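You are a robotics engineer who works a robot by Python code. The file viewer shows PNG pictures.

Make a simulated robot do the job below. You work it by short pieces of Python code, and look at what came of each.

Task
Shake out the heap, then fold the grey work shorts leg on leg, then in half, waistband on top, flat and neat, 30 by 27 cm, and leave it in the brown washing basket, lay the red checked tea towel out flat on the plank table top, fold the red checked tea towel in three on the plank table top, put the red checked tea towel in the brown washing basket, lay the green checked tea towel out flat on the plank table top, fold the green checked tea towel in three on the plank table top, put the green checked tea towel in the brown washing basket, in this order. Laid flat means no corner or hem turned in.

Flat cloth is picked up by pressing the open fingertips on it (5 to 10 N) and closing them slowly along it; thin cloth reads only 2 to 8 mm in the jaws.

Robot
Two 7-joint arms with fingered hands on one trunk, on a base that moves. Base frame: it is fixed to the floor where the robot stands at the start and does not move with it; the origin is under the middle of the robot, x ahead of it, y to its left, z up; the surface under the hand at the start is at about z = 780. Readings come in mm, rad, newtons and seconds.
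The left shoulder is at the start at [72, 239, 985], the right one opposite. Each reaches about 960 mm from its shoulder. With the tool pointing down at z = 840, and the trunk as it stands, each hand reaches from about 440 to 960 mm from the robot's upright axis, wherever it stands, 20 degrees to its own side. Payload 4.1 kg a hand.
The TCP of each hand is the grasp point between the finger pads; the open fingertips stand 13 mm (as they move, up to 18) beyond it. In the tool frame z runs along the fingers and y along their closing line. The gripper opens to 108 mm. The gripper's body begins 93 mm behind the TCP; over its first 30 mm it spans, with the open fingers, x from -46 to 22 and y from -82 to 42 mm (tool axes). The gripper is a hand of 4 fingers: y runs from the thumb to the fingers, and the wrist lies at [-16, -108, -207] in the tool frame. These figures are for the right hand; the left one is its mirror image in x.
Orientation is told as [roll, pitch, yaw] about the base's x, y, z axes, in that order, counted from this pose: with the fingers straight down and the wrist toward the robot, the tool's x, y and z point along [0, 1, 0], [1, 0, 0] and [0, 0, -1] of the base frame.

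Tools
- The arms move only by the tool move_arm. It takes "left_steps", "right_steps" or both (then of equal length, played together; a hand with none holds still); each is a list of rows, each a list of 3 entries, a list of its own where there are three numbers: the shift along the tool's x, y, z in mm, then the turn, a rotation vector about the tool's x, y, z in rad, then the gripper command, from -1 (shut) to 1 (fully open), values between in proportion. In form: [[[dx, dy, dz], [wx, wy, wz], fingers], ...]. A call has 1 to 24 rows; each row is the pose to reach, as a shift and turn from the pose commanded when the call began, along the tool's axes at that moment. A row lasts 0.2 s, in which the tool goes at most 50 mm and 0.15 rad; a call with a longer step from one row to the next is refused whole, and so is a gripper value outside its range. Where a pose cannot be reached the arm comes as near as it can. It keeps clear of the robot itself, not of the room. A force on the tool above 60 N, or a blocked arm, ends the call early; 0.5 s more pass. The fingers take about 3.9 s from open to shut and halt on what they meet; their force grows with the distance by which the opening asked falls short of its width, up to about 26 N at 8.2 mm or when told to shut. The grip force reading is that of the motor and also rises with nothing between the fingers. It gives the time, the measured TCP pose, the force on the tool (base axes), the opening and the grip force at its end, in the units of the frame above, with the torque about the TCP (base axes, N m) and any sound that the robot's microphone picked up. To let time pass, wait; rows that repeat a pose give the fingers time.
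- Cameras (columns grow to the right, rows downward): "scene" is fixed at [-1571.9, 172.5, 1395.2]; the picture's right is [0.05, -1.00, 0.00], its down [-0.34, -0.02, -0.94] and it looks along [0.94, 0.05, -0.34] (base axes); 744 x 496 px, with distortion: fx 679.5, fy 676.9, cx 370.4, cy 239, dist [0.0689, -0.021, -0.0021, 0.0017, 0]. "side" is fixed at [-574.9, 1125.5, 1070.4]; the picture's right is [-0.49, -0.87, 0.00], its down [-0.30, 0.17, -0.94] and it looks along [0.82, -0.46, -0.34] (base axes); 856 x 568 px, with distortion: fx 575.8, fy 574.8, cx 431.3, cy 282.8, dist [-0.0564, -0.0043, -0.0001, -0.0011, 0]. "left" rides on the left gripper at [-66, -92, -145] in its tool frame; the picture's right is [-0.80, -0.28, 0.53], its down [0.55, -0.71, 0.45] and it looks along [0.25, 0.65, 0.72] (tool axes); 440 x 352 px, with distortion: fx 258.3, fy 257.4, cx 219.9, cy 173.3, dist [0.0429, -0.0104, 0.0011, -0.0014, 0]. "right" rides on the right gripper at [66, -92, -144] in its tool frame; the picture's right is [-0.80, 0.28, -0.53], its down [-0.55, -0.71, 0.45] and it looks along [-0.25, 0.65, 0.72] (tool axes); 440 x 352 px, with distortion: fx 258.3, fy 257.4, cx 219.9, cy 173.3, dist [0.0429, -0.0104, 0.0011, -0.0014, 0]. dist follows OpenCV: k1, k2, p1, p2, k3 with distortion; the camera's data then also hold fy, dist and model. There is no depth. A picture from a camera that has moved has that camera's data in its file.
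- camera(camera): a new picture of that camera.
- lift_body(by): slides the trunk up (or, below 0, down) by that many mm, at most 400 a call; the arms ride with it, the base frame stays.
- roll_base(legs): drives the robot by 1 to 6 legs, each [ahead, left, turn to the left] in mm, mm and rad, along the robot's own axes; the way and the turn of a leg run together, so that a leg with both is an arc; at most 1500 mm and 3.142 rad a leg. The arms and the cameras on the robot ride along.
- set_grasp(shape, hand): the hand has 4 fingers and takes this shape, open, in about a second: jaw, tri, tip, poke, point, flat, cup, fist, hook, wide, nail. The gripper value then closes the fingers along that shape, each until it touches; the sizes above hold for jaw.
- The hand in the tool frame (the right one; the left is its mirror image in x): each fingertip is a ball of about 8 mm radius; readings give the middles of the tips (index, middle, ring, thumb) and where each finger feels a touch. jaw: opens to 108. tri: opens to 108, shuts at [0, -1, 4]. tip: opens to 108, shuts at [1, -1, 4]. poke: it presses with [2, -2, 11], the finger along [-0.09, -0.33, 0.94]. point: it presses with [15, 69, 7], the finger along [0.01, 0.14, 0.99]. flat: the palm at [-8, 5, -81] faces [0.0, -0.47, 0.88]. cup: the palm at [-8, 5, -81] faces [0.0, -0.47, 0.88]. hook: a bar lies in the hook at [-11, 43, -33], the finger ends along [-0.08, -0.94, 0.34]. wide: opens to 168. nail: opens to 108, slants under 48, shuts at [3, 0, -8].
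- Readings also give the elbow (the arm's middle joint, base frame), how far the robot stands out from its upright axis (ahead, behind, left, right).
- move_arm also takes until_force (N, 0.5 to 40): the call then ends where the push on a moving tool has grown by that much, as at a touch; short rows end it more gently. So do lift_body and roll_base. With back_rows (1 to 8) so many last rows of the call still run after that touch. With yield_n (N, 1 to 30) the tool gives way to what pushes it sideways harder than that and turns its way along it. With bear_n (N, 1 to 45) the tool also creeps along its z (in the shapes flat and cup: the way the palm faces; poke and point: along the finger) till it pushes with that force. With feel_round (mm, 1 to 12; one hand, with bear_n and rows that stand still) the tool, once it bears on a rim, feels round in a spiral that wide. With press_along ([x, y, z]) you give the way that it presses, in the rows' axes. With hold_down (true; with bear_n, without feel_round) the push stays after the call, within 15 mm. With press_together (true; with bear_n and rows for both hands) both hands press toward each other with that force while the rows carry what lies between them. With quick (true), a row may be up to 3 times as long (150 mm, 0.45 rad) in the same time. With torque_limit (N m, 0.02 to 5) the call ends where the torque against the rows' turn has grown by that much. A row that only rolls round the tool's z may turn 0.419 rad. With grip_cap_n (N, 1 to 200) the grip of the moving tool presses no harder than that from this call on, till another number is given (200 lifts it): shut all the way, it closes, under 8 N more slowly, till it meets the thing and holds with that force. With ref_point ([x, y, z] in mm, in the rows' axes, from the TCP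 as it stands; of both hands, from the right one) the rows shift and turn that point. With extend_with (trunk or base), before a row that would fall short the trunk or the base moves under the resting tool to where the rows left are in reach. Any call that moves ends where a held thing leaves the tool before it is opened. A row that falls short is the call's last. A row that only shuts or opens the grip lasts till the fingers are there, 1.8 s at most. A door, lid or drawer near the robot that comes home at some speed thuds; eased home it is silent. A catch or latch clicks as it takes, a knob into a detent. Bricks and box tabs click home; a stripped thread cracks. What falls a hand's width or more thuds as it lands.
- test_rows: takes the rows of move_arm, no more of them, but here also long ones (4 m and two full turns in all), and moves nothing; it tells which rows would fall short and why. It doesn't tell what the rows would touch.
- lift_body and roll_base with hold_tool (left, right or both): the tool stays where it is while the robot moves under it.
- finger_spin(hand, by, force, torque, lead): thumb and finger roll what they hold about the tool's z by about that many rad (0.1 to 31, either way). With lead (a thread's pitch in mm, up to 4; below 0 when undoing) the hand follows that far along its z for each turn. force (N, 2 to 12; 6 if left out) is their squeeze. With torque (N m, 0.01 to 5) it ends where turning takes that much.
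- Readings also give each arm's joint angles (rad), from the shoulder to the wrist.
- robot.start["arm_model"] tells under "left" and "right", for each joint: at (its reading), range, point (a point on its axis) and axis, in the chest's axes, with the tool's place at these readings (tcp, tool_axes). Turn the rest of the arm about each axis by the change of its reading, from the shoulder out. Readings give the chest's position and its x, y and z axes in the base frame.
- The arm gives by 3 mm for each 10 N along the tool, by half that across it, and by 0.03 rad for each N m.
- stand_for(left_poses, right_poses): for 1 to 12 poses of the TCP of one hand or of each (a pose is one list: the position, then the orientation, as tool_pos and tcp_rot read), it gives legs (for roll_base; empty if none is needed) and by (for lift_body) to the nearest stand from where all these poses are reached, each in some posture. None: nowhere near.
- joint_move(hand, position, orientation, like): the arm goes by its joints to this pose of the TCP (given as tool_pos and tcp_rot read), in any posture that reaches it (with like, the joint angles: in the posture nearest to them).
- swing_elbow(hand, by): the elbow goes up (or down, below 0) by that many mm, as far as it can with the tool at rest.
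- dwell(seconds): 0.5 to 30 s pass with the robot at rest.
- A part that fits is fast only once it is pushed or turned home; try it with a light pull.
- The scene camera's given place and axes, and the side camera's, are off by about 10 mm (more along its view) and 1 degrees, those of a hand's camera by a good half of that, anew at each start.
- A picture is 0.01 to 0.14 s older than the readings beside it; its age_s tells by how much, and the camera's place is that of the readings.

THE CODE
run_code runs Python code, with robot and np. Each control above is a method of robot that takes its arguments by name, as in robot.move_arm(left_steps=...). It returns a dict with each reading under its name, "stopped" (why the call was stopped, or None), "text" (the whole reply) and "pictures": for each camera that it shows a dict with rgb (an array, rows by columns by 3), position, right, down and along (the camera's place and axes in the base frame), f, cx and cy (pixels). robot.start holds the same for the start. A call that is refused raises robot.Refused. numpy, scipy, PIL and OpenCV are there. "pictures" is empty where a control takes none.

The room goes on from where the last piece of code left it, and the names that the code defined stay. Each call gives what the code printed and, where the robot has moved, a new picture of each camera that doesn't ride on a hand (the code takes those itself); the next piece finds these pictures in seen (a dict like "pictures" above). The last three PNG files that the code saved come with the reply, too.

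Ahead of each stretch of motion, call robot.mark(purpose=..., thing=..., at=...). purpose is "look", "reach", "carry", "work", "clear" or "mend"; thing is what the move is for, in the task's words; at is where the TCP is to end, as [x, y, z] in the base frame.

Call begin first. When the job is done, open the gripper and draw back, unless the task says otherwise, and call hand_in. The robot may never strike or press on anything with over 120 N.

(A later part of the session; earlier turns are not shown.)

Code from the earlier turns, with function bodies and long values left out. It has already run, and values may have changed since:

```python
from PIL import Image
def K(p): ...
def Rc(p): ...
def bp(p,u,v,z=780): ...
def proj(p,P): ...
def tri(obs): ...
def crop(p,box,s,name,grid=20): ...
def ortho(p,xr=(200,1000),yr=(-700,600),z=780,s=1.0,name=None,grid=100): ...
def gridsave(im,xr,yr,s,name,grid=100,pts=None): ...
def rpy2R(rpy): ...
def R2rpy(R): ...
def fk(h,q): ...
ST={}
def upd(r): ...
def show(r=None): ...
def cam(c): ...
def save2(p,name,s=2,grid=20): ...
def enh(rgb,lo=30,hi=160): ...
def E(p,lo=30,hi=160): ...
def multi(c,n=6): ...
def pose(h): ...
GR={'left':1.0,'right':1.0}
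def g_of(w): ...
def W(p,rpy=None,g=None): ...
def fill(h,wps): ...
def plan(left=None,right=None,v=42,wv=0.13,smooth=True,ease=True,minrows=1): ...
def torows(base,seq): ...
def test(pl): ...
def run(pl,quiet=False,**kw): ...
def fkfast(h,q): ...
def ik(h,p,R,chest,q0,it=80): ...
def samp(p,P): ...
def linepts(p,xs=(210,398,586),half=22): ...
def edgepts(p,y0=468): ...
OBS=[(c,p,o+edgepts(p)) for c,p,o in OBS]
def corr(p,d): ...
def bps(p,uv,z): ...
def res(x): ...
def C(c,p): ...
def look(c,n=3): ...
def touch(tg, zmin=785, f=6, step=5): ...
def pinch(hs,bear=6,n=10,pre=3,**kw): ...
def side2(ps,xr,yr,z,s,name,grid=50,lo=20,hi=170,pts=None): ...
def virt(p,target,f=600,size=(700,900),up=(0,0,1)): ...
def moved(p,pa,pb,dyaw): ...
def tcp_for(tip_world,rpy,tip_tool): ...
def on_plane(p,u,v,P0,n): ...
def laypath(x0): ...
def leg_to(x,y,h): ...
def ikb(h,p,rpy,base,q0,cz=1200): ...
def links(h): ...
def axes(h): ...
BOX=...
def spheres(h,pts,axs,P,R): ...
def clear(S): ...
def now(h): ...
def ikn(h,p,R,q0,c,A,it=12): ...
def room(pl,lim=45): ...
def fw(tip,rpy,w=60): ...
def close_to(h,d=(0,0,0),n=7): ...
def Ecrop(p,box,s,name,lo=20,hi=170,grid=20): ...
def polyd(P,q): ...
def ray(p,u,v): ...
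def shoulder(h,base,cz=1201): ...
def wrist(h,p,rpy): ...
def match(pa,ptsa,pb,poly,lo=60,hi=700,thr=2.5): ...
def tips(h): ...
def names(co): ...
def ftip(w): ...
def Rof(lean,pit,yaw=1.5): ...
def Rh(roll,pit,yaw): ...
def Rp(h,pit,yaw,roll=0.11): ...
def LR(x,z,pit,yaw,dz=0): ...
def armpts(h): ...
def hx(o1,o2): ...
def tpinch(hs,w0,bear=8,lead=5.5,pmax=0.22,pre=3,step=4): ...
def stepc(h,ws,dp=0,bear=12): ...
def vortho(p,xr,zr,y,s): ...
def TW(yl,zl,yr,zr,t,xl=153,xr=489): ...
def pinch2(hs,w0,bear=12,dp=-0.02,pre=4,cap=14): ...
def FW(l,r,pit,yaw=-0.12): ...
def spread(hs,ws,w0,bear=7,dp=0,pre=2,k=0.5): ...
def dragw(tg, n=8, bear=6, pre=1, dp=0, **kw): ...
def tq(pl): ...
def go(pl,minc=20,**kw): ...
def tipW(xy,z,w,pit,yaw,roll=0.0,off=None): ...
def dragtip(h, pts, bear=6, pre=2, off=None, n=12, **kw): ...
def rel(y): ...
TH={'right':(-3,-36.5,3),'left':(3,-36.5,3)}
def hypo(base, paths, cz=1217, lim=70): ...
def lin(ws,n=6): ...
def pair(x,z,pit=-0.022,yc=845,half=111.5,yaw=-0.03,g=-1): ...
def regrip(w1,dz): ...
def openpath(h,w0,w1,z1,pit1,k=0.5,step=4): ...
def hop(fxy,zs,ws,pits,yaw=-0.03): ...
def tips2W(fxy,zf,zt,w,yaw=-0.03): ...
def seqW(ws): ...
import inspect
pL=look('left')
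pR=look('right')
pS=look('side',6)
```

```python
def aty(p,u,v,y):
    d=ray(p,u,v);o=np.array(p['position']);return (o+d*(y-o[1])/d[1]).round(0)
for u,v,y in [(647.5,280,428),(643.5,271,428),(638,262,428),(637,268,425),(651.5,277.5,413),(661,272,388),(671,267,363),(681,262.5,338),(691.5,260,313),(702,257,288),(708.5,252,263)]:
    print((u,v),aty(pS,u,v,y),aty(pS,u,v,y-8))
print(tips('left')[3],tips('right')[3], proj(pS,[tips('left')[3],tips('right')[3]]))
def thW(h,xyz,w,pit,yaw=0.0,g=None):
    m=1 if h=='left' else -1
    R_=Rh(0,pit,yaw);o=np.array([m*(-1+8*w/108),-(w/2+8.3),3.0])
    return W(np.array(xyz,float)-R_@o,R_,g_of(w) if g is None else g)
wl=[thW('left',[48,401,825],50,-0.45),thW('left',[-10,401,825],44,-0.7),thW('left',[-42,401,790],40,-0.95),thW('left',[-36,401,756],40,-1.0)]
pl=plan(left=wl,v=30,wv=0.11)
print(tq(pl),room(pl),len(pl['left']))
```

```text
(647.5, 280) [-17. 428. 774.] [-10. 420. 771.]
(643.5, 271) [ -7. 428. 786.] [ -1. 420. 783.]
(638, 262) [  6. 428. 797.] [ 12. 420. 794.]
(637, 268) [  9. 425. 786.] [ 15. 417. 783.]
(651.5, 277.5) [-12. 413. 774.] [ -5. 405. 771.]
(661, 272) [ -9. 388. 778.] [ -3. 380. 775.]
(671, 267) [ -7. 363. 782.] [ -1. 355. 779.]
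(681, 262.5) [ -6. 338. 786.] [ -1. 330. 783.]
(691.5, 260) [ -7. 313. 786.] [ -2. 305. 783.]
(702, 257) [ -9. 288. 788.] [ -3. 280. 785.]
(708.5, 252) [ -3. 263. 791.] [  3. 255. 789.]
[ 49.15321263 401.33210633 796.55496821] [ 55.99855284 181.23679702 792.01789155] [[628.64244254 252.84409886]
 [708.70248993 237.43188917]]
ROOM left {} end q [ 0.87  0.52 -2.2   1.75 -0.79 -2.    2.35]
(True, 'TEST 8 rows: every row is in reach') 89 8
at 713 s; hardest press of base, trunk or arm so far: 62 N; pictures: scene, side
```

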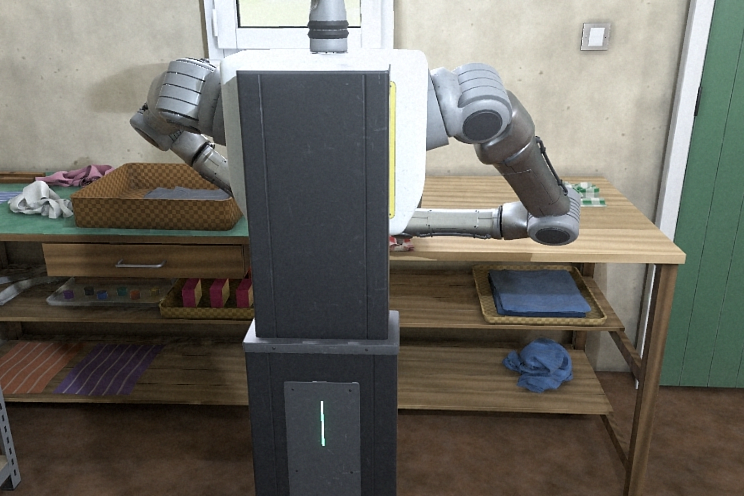

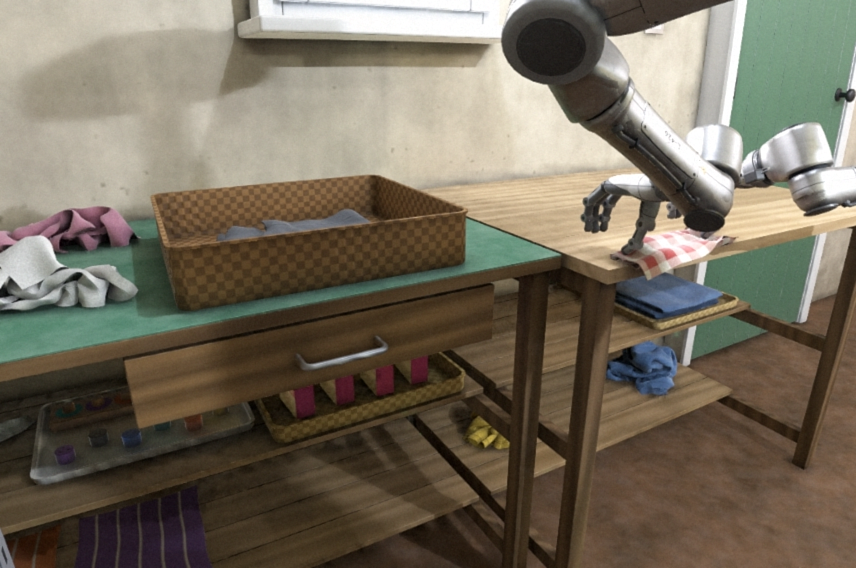

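```python
robot.mark(purpose='mend',thing='red checked tea towel',at=[-20,401,775])
wl=[thW('left',[46,401,826],50,-0.45),thW('left',[-12,401,826],44,-0.68),thW('left',[-48,402,790],40,-0.9),thW('left',[-36,403,750],40,-0.95)]
pl=plan(left=wl,v=24,wv=0.10)
r=go(pl)
print(tips('left'))
pL=look('left');pR=look('right');pS=look('side',6)
Ecrop(pS,(585,205,745,305),9,'a.png',10,240)
Image.fromarray(np.hstack([np.array(Image.fromarray(E(p,10,230)['rgb'].astype(np.uint8)).resize((880,704),Image.LANCZOS)) for p in (pL,pR)])).save('b.png')
```

```text
ROOM left {} end q [ 0.88  0.53 -2.2   1.77 -0.75 -1.97  2.36]
t 715.3 stopped None base [-519.6, 297.0, -0.008] chest [-514.7, 296.8, 1219.5]
  left [-22.9, 401.8, 770.1] [0.002, -0.956, 0.0] F [2.5, -0.6, 2.0] w 40.3 gf 0.0 elb [-211.1, 706.0, 962.0] q [0.67, 0.6, -1.92, 1.72, -0.98, -1.78, 2.19]
  right [89.6, 185.8, 808.5] [0.0, -0.354, 0.004] F [-2.8, 0.3, 11.4] w 56.4 gf 0.0 elb [-230.0, -135.0, 962.0] q [0.56, 0.66, -1.2, 1.94, -0.26, -1.29, 1.49]
NOTE ["left joints allow a turn about the tool's z of: [5.061, -2.094]", 'hardest press of base, trunk or arm so far: 62 N', 'stops so far: 2']
[[ -4.52176798 393.807416   789.68594365]
 [ -2.53720975 411.70878019 791.34506645]
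 [ -6.35683448 428.9997456  793.79720477]
 [-36.30003399 403.806596   745.40763961]]
at 715 s; hardest press of base, trunk or arm so far: 62 N; pictures: scene, side, a.png, b.png
```

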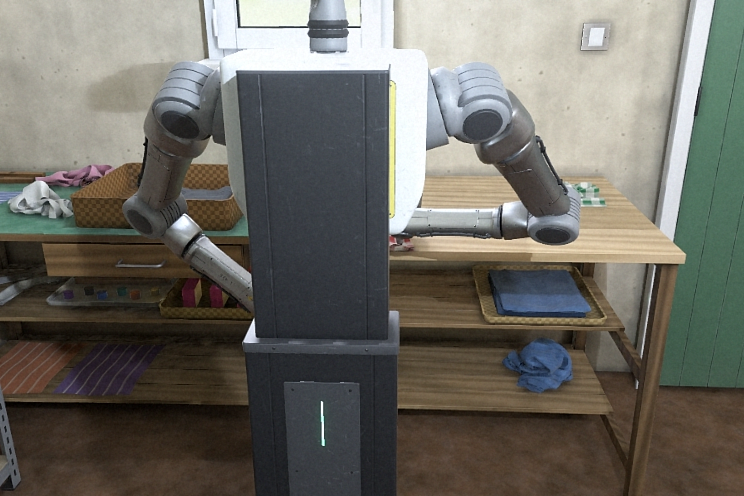

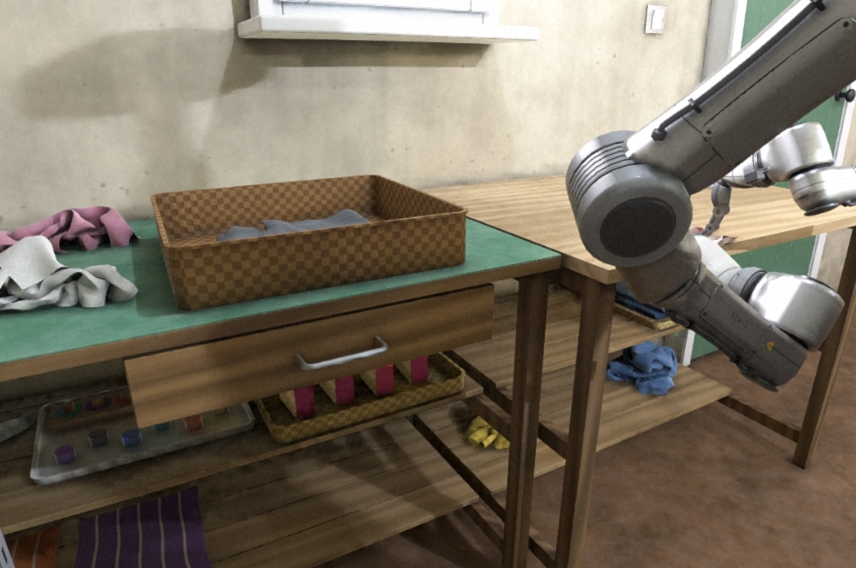

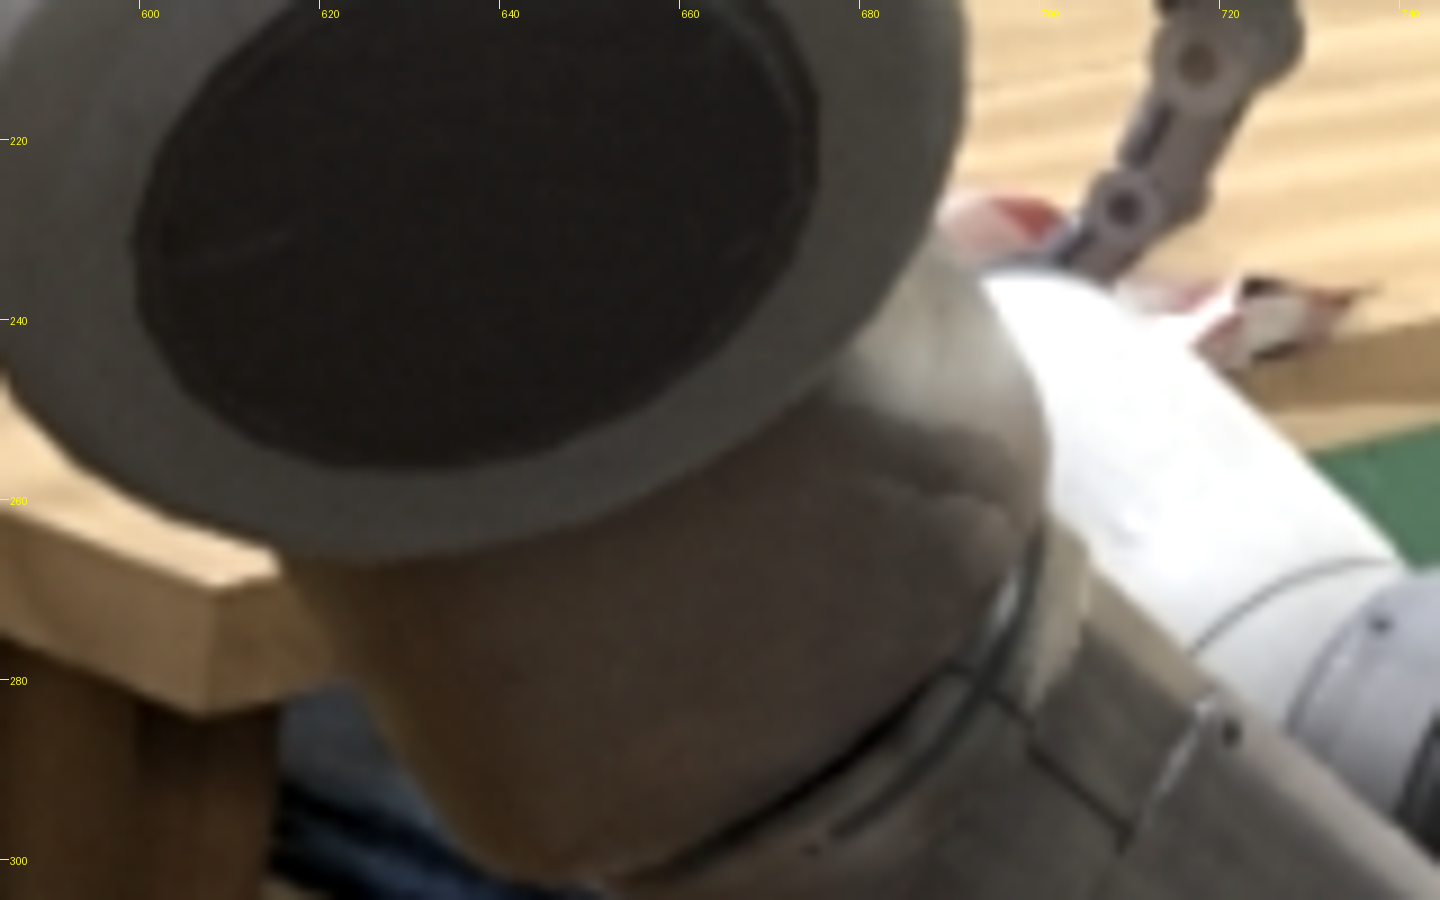

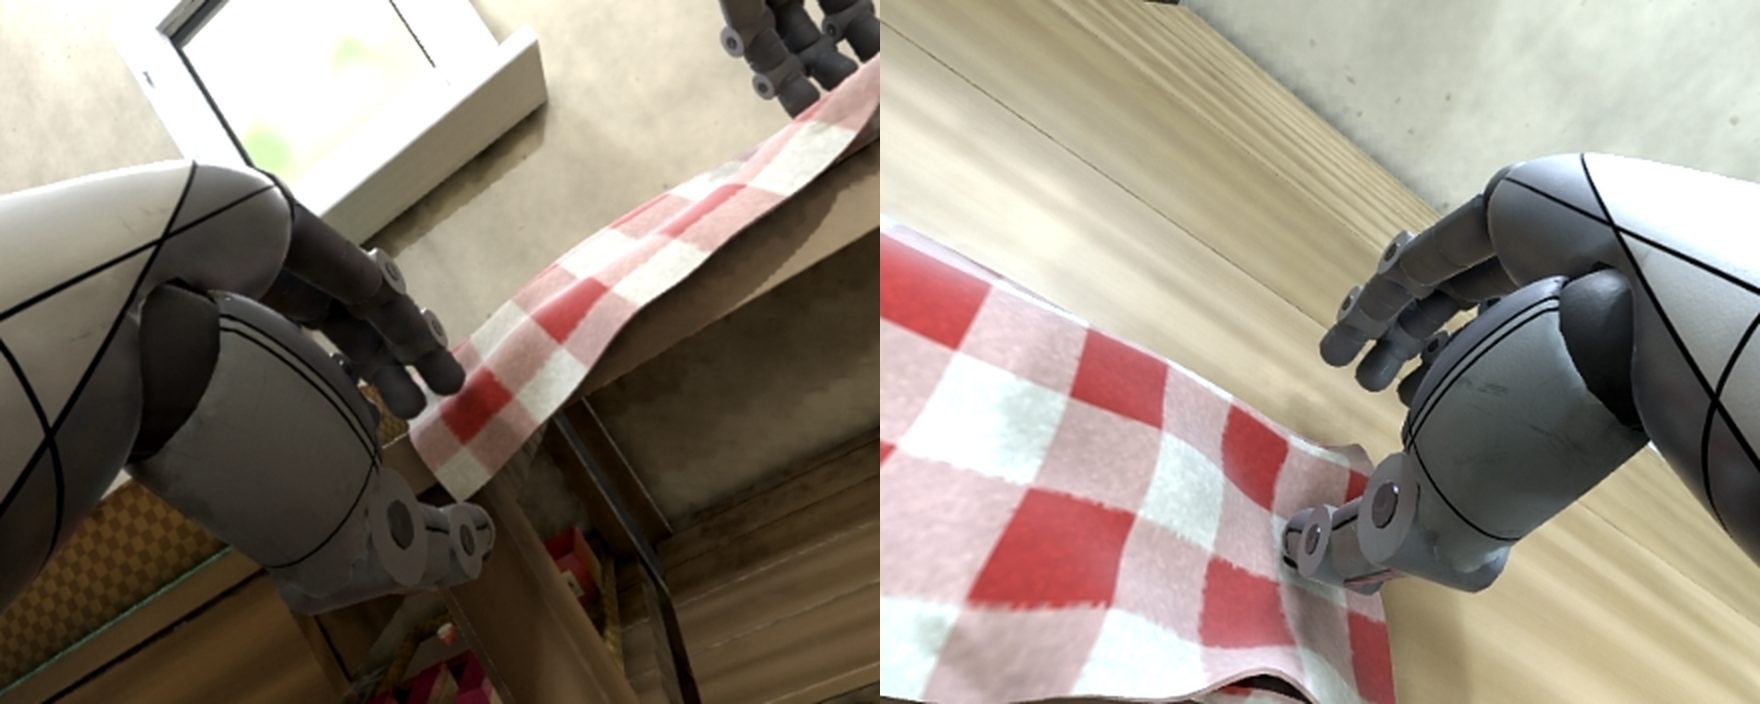

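```python
print(tri([(pL,230,251),(pS,647.5+4.2,280+2.5)]))
print(tri([(pL,247,237),(pS,651.5+4.2,277.5+2.5)]))
print(tri([(pL,273,211),(pS,661+4.2,272+2.5)]))
print(tri([(pL,294,187),(pS,671+4.2,267+2.5)]))
print(proj(pL,tips('left')))
print(pL['position'])
Ecrop(pL,(170,140,330,290),6,'a.png',5,200)
print([l for l in r['text'].split('\n') if 'touch' in l])
```

```text
(array([-10.30049974, 408.36147882, 756.15247522]), [7.99551717150658, 7.995517171506214])
(array([ -5.62609281, 393.97794648, 757.19397937]), [7.240177445498002, 7.240177445497842])
(array([ -2.42980626, 368.93931936, 762.31972125]), [6.319139632397031, 6.319139632397057])
(array([ -3.75604883, 347.77638732, 768.52353466]), [5.69229686013707, 5.692296860137107])
[[220.67685991 188.137488  ]
 [201.40793385 198.39000902]
 [180.25071996 208.00642518]
 [231.34950018 264.0524032 ]]
[-185.95279992  338.70165036  776.30314666]
[]
at 715 s; hardest press of base, trunk or arm so far: 62 N; pictures: a.png
```

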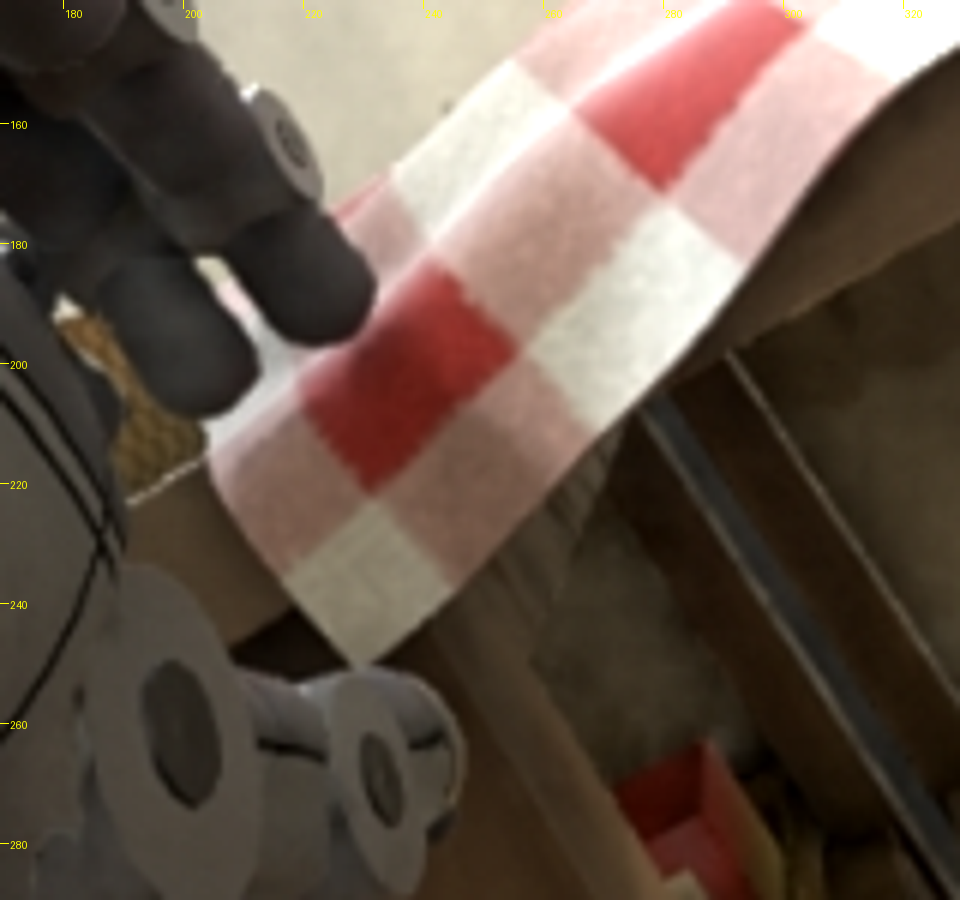

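```python
import cv2
def pnp(p,obj,uv):
    K=np.array([[p['f'],0,p['cx']],[0,p['fy'],p['cy']],[0,0,1]]);obj=np.array([[a,b,0] for a,b in obj],float)
    n,rv,tv,e=cv2.solvePnPGeneric(obj,np.array(uv,float),K,np.array(p['dist'],float),flags=cv2.SOLVEPNP_IPPE)
    for r_,t_,e_ in zip(rv,tv,e):
        X=(obj@cv2.Rodrigues(r_)[0].T+t_.ravel())@Rc(p)+p['position'];print('err',e_.round(2),X.round(0).tolist())
pnp(pL,[(0,0),(15.7,0),(40.6,0),(0,15.7),(15.7,15.7),(40.6,15.7)],[(229.3,251),(245,237),(268.5,211.5),(217,236.3),(231,222),(255.5,198.5)])
for u,v in [(229.3,251),(245,237),(268.5,211.5),(293,183.5),(204,215)]:
    d=ray(pL,u,v);o=np.array(pL['position']);print([(o+d*(x-o[0])/d[0]).round(0).tolist() for x in(-20,-10,0)])
```

```text
err [0.47] [[-8.0, 413.0, 748.0], [-4.0, 398.0, 751.0], [3.0, 374.0, 757.0], [-1.0, 418.0, 761.0], [3.0, 403.0, 764.0], [10.0, 379.0, 770.0]]
err [0.63] [[-4.0, 414.0, 747.0], [2.0, 400.0, 750.0], [11.0, 377.0, 756.0], [-10.0, 415.0, 762.0], [-4.0, 400.0, 765.0], [5.0, 378.0, 770.0]]
[[-20.0, 407.0, 750.0], [-10.0, 411.0, 748.0], [0.0, 416.0, 747.0]]
[[-20.0, 393.0, 753.0], [-10.0, 396.0, 751.0], [0.0, 399.0, 750.0]]
[[-20.0, 370.0, 759.0], [-10.0, 372.0, 758.0], [0.0, 374.0, 757.0]]
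[[-20.0, 348.0, 766.0], [-10.0, 348.0, 766.0], [0.0, 349.0, 765.0]]
[[-20.0, 409.0, 779.0], [-10.0, 414.0, 780.0], [0.0, 418.0, 780.0]]
at 715 s; hardest press of base, trunk or arm so far: 62 N; pictures: none, as the robot has not moved
```

```python
robot.mark(purpose='mend',thing='red checked tea towel',at=[-8,391,818])
def thpath(h,pts,y,pit,yaw=0.0,vw=5.2,v=14):
    # pts: (x,z,w[,y[,pit]]) of the thumb; rows timed for the fingers' speed
    p,R=pose(h);t=tips(h)[3];e=ST[h+'_tcp_rot']
    P=[[t[0],t[2],(GR[h]+1)*54,t[1],e[1],e[2]]]+[list(q)+[y,pit,yaw][len(q)-3:] for q in pts];P=np.array(P,float)
    d=np.diff(P,axis=0);dur=np.maximum.reduce([np.linalg.norm(d[:,[0,1,3]],axis=1)/v,np.abs(d[:,2])/vw,np.abs(d[:,4:]).max(1)/0.1]);Tt=np.r_[0,np.cumsum(dur)]
    N=int(np.ceil(Tt[-1]));seq=[]
    for s in np.linspace(0,Tt[-1],N+1)[1:]:
        q=[np.interp(s,Tt,P[:,k]) for k in range(6)];seq.append(thW(h,[q[0],q[3],q[1]],q[2],q[4],q[5]))
    return seq
seq=thpath('left',[(-32,733,74),(1,732,84),(0,755,72),(-11,775,56),(-14,798,40),(-13,806,30)],391,-1.0)
print(len(seq))
r=go({'left':seq})
print(tips('left'))
pL=look('left');pR=look('right');pS=look('side',4)
Ecrop(pS,(585,205,745,305),9,'a.png',10,240)
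Image.fromarray(np.hstack([np.array(Image.fromarray(E(p,10,230)['rgb'].astype(np.uint8)).resize((880,704),Image.LANCZOS)) for p in (pL,pR)])).save('b.png')
```

```text
20
ROOM left {} end q [ 0.74  0.63 -1.89  1.83 -0.97 -1.79  2.11]
t 720.5 stopped None base [-519.6, 297.0, -0.008] chest [-514.7, 296.8, 1218.8]
  left [-2.1, 390.7, 826.1] [-0.004, -0.995, -0.002] F [2.3, -1.8, -0.8] w 30.8 gf 0.0 elb [-209.0, 716.0, 971.0] q [0.67, 0.64, -1.8, 1.83, -1.02, -1.73, 2.06]
  right [88.9, 185.7, 807.8] [0.0, -0.353, 0.003] F [-3.3, -0.9, 10.6] w 55.6 gf 0.0 elb [-230.0, -135.0, 961.0] q [0.56, 0.66, -1.2, 1.94, -0.26, -1.29, 1.49]
NOTE ["left joints allow a turn about the tool's z of: [3.84, -2.269]", 'hardest press of base, trunk or arm so far: 62 N', 'stops so far: 2']
[[ 12.60255757 381.55664946 842.41514455]
 [ 13.62187201 401.25169263 842.49434424]
 [ 10.91824717 417.37420327 846.05876049]
 [-12.18143495 391.70775691 804.86679263]]
at 721 s; hardest press of base, trunk or arm so far: 62 N; pictures: scene, side, a.png, b.png
```

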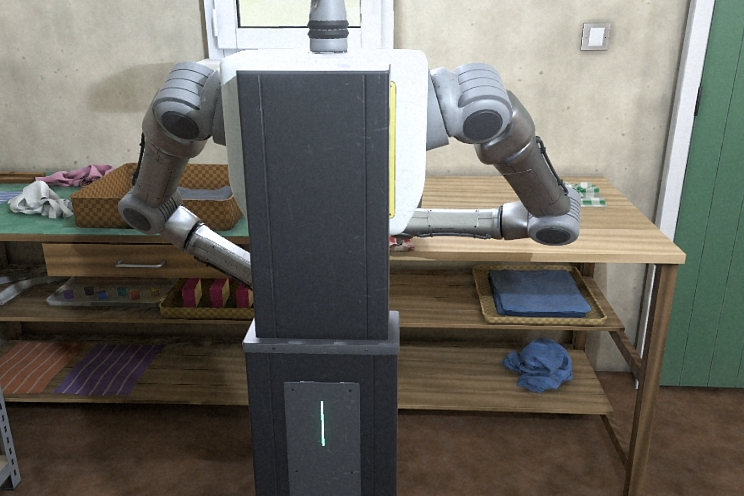

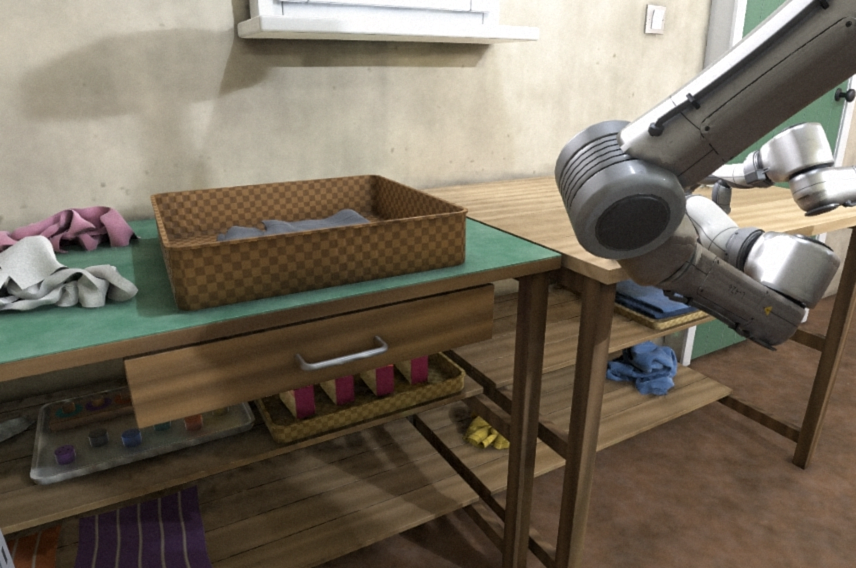

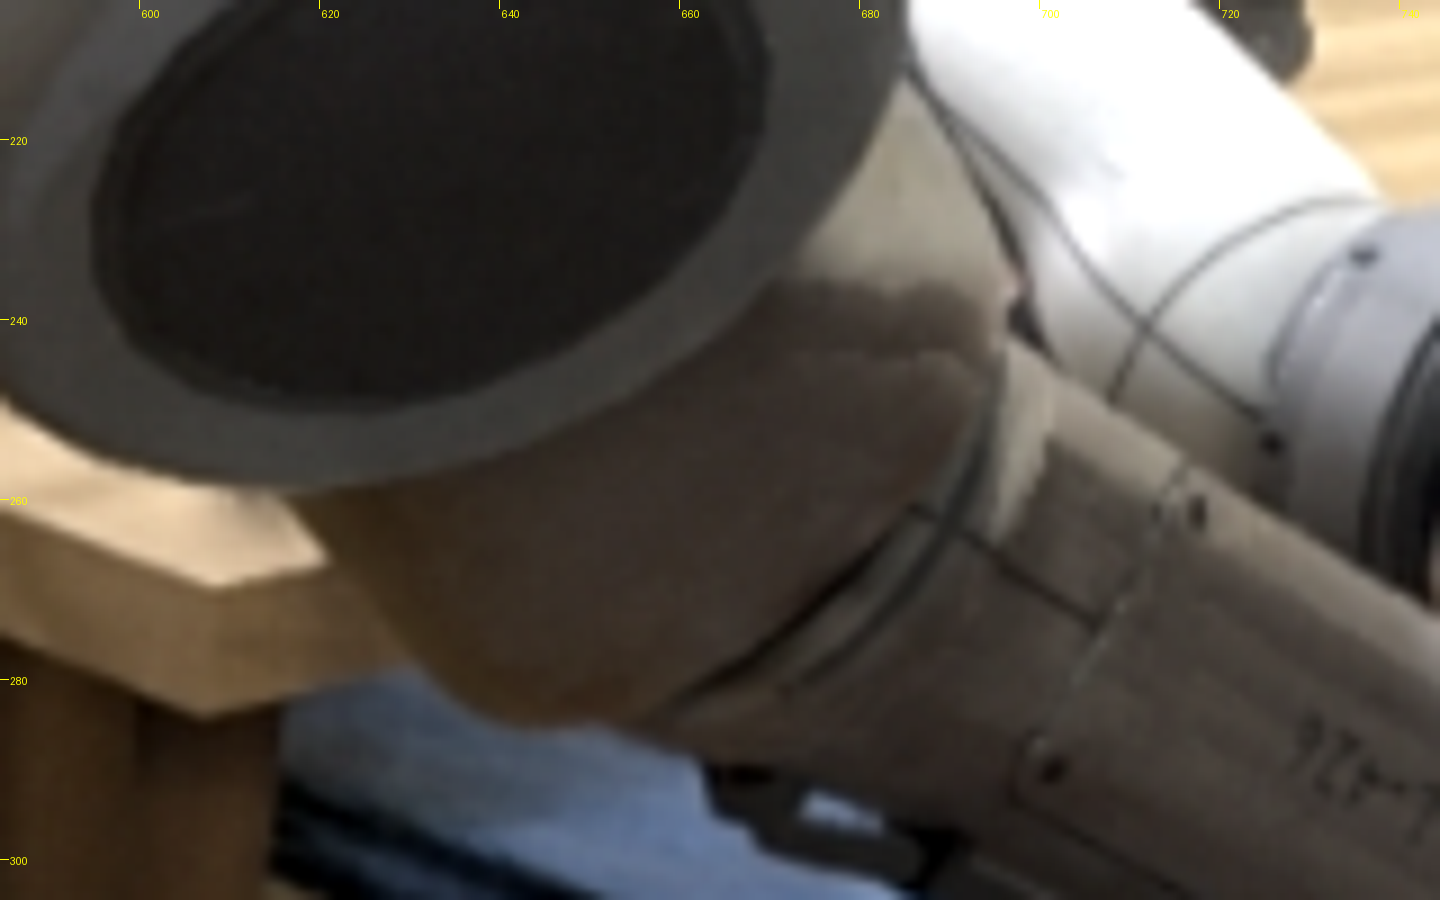

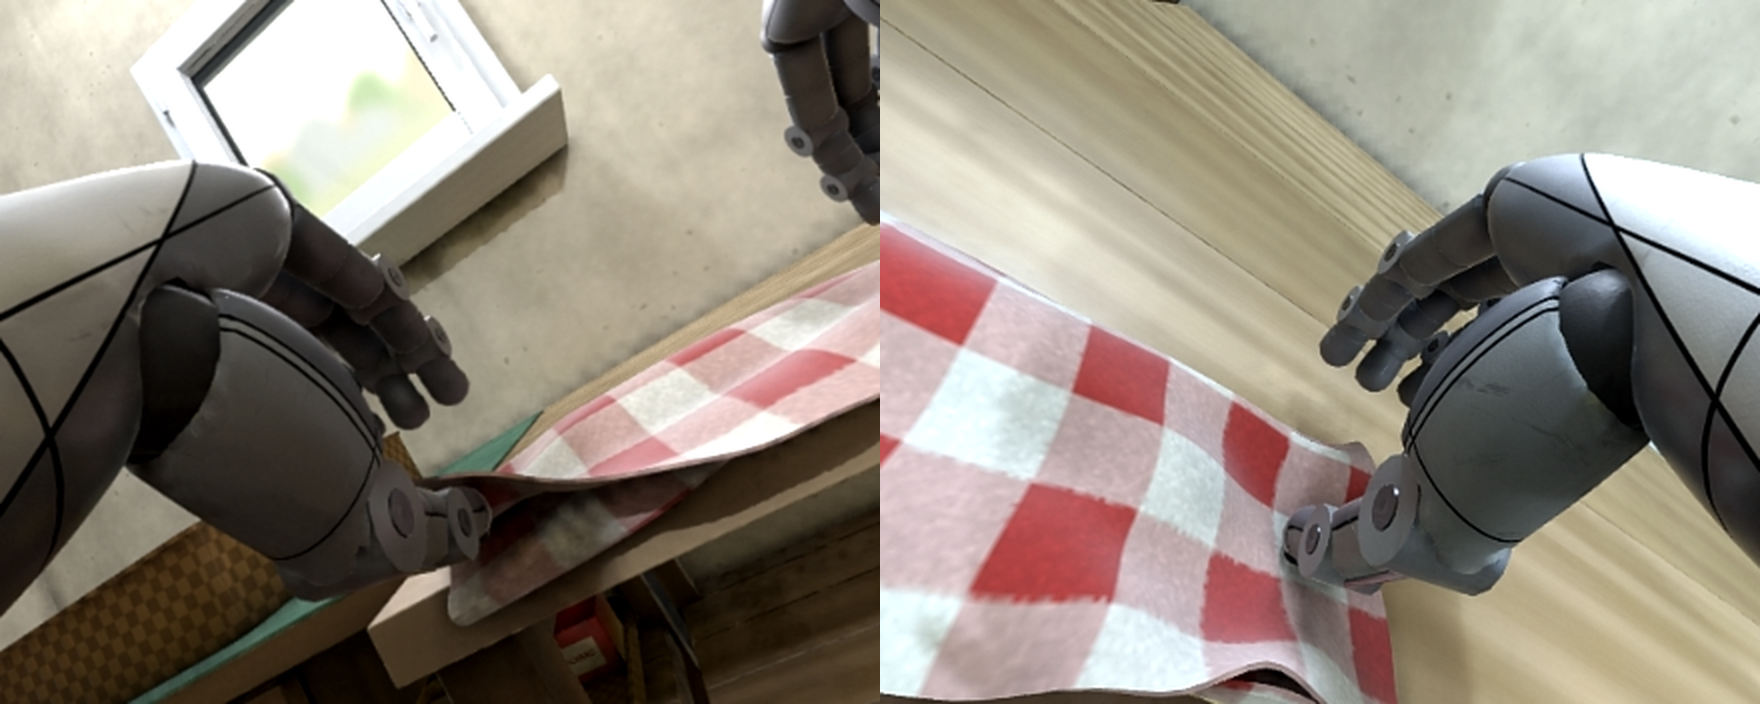

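```python
seq=thpath('left',[(-10,809,0)],391,-1.0)
seq+= [seq[-1]]*2
r=go({'left':seq},grip_cap_n=14,quiet=True)
print(ST['left_grip_width'],ST['left_grip_force'],tips('left'))
pL=look('left')
Ecrop(pL,(120,140,440,340),4,'a.png',5,200)
```

```text
ROOM left {} end q [ 0.66  0.63 -1.81  1.8  -1.03 -1.73  2.08]
NOTE ["left joints allow a turn about the tool's z of: [3.84, -2.094]", 'hardest press of base, trunk or arm so far: 62 N', 'stops so far: 2']
0.0 10.9 [[ -2.13919475 381.72949429 817.00566486]
 [ -1.05572711 400.13749269 818.84188178]
 [ -7.44359105 418.70339567 818.438842  ]
 [ -9.41497051 391.18037682 807.13277742]]
at 723 s; hardest press of base, trunk or arm so far: 62 N; pictures: scene, side, a.png
```

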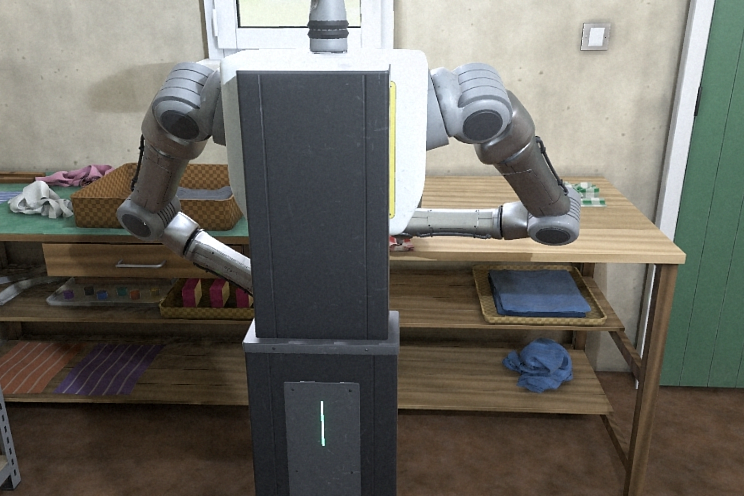

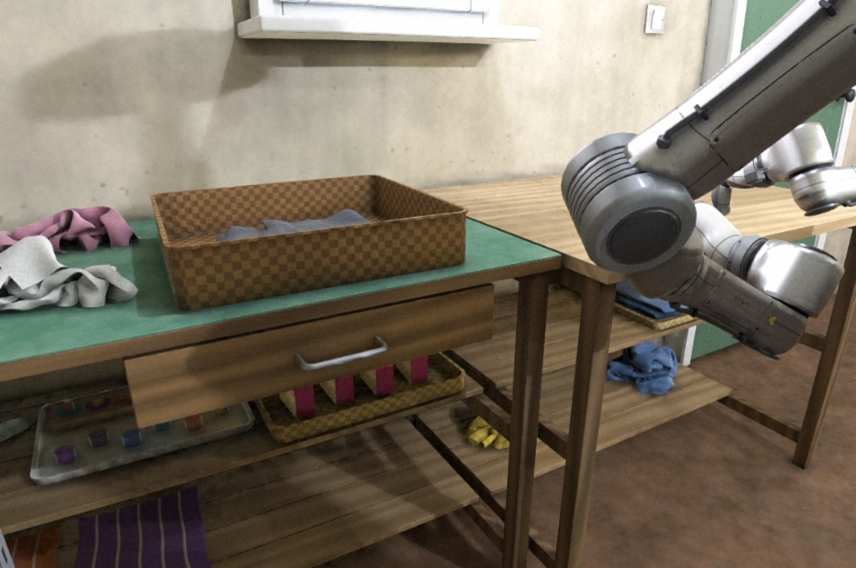

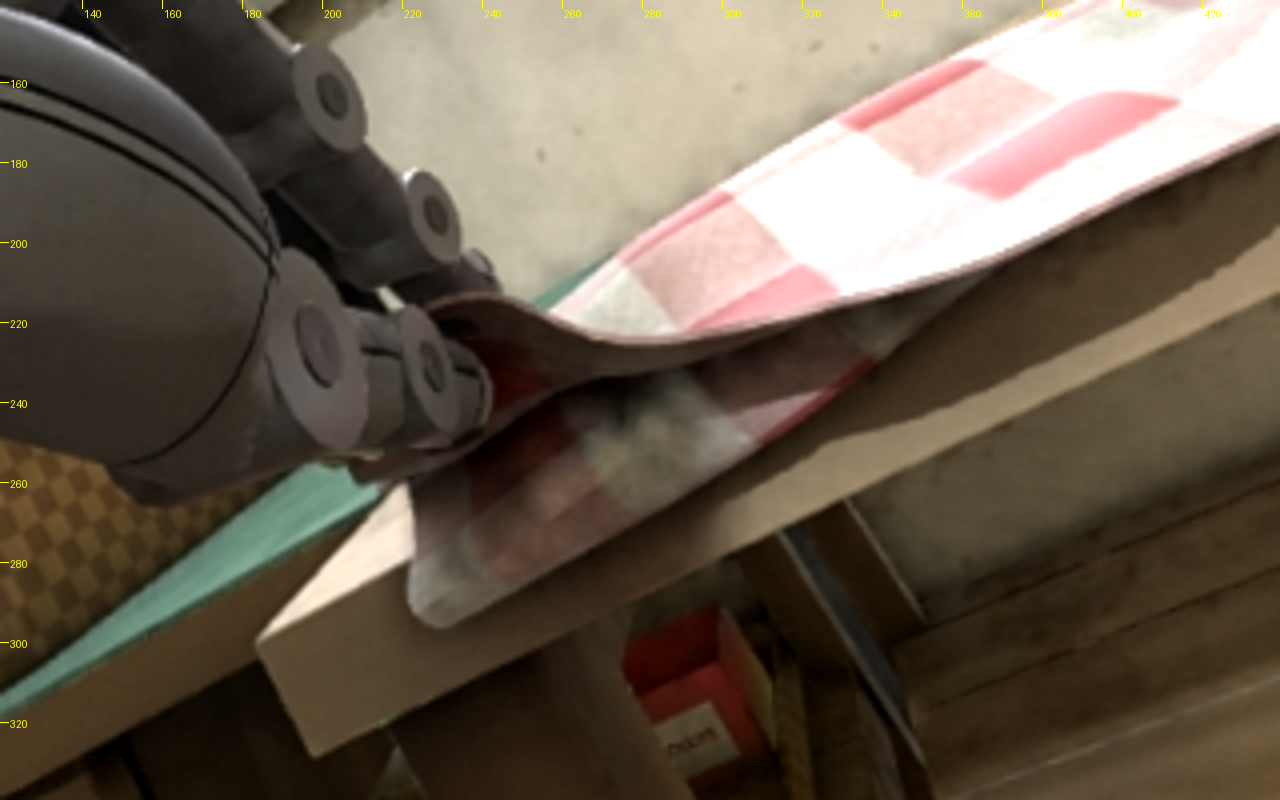

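```python
robot.mark(purpose='mend',thing='red checked tea towel',at=[-18,180,825])
wr=[thW('right',[54,181,826],50,-0.45),thW('right',[0,181,828],44,-0.68),thW('right',[-32,181,806],40,-0.85)]
wl=[thW('left',[-8,392,822],0,-0.95),thW('left',[-2,393,845],0,-0.9),thW('left',[4,395,860],0,-0.85)]
pl=plan(left=wl,right=wr,v=22,wv=0.09)
r=go(pl)
print(tips('right'))
pL=look('left');pR=look('right');pS=look('side',4)
Image.fromarray(np.hstack([np.array(Image.fromarray(E(p,10,230)['rgb'].astype(np.uint8)).resize((880,704),Image.LANCZOS)) for p in (pL,pR)])).save('b.png')
```

```text
ROOM left {} end q [ 0.7   0.72 -1.71  2.04 -0.85 -1.67  1.92]
ROOM right {} end q [ 0.31  0.68 -1.36  1.95 -1.09 -1.37  1.78]
t 724.8 stopped None base [-519.6, 297.0, -0.008] chest [-513.6, 296.7, 1218.4]
  left [7.3, 395.3, 868.0] [-0.002, -0.853, -0.002] F [0.9, -0.5, -1.1] w 0.0 gf 14.1 elb [-204.0, 738.0, 992.0] q [0.7, 0.72, -1.7, 2.04, -0.86, -1.67, 1.91]
  right [-15.3, 182.7, 822.7] [0.007, -0.86, -0.011] F [1.1, 1.2, -0.7] w 40.0 gf 0.1 elb [-323.0, -153.0, 921.0] q [0.3, 0.68, -1.36, 1.94, -1.12, -1.37, 1.81]
NOTE ["left joints allow a turn about the tool's z of: [3.84, -1.92]", "right joints allow a turn about the tool's z of: [1.047, -4.014]", 'hardest press of base, trunk or arm so far: 62 N', 'stops so far: 2']
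[[  6.80508392 190.68793109 841.61687663]
 [  6.07979255 171.99313628 841.27249417]
 [  4.1698206  155.99676991 842.76523333]
 [-30.87020775 181.09501564 799.40552306]]
at 725 s; hardest press of base, trunk or arm so far: 62 N; pictures: scene, side, b.png
```

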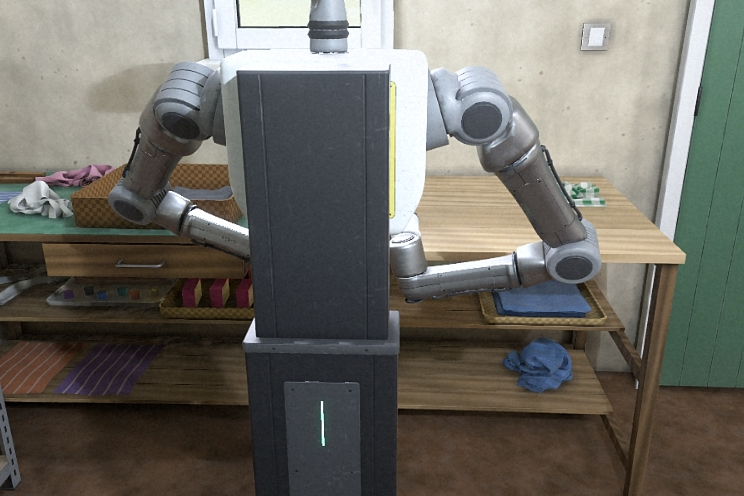

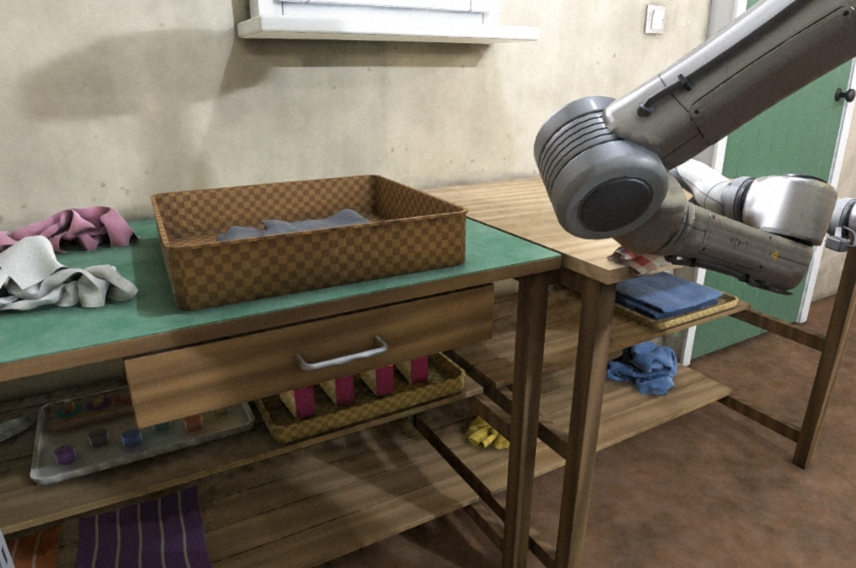

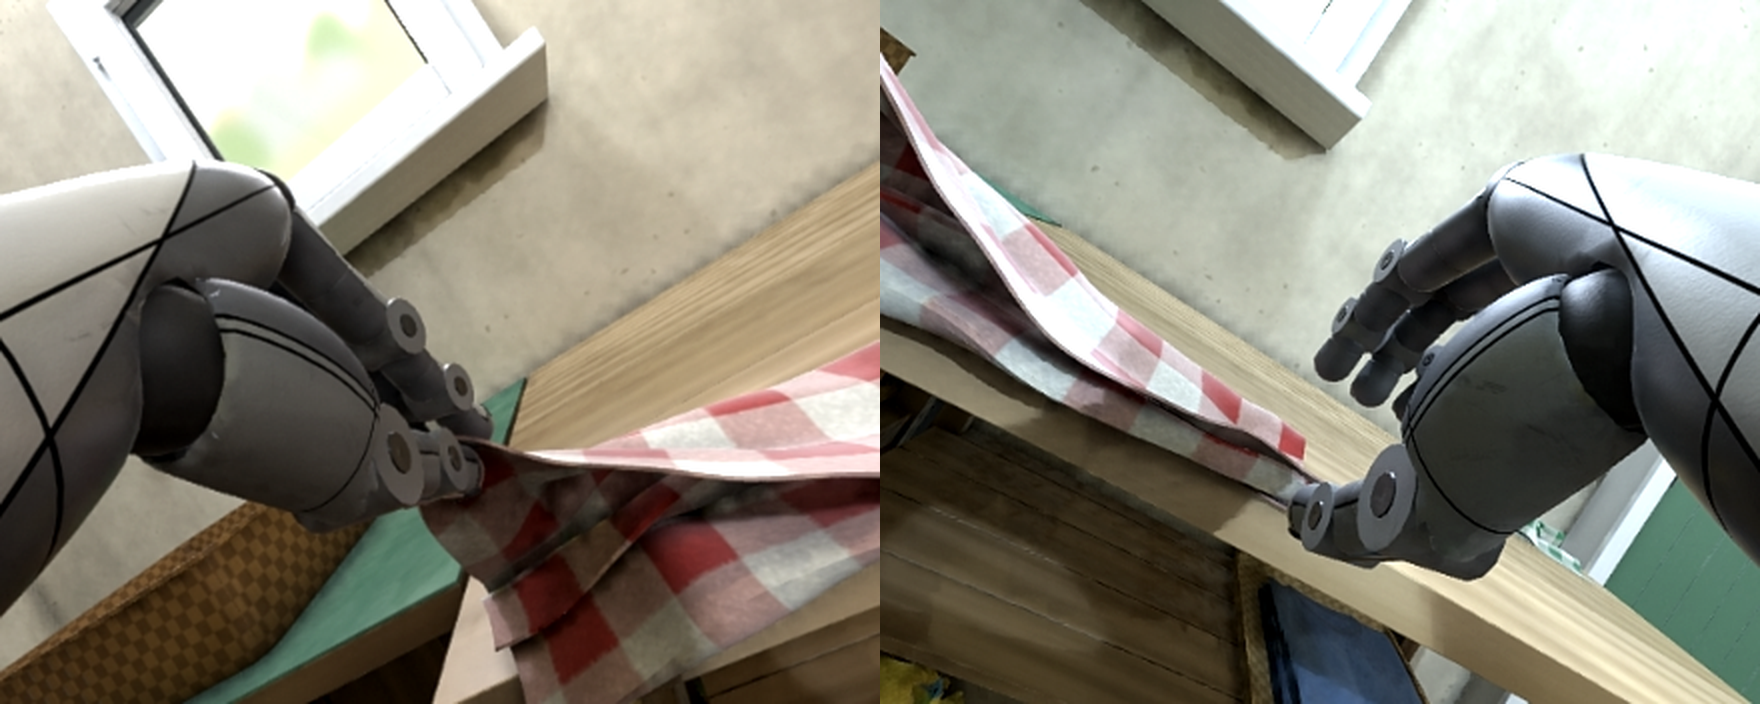

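```python
wl=[thW('left',[14,396,895],0,-0.8),thW('left',[26,398,925],0,-0.75)]
r=go(plan(left=wl,v=22,wv=0.09),quiet=True)
pL=look('left');pR=look('right');pS=look('side',4)
Ecrop(pR,(0,60,260,300),5,'a.png',5,220)
Ecrop(pS,(585,165,785,305),6,'b.png',10,240)
def atx(p,u,v,x):
    d=ray(p,u,v);o=np.array(p['position']);return (o+d*(x-o[0])/d[0]).round(0).tolist()
print(pR['position'])
```

```text
ROOM left {} end q [ 0.79  0.78 -1.59  2.22 -0.62 -1.67  1.78]
NOTE ["left joints allow a turn about the tool's z of: [2.443, -1.396]", 'hardest press of base, trunk or arm so far: 62 N', 'stops so far: 2']
[-184.0963624   249.01977327  841.46697722]
at 728 s; hardest press of base, trunk or arm so far: 62 N; pictures: scene, side, a.png, b.png
```

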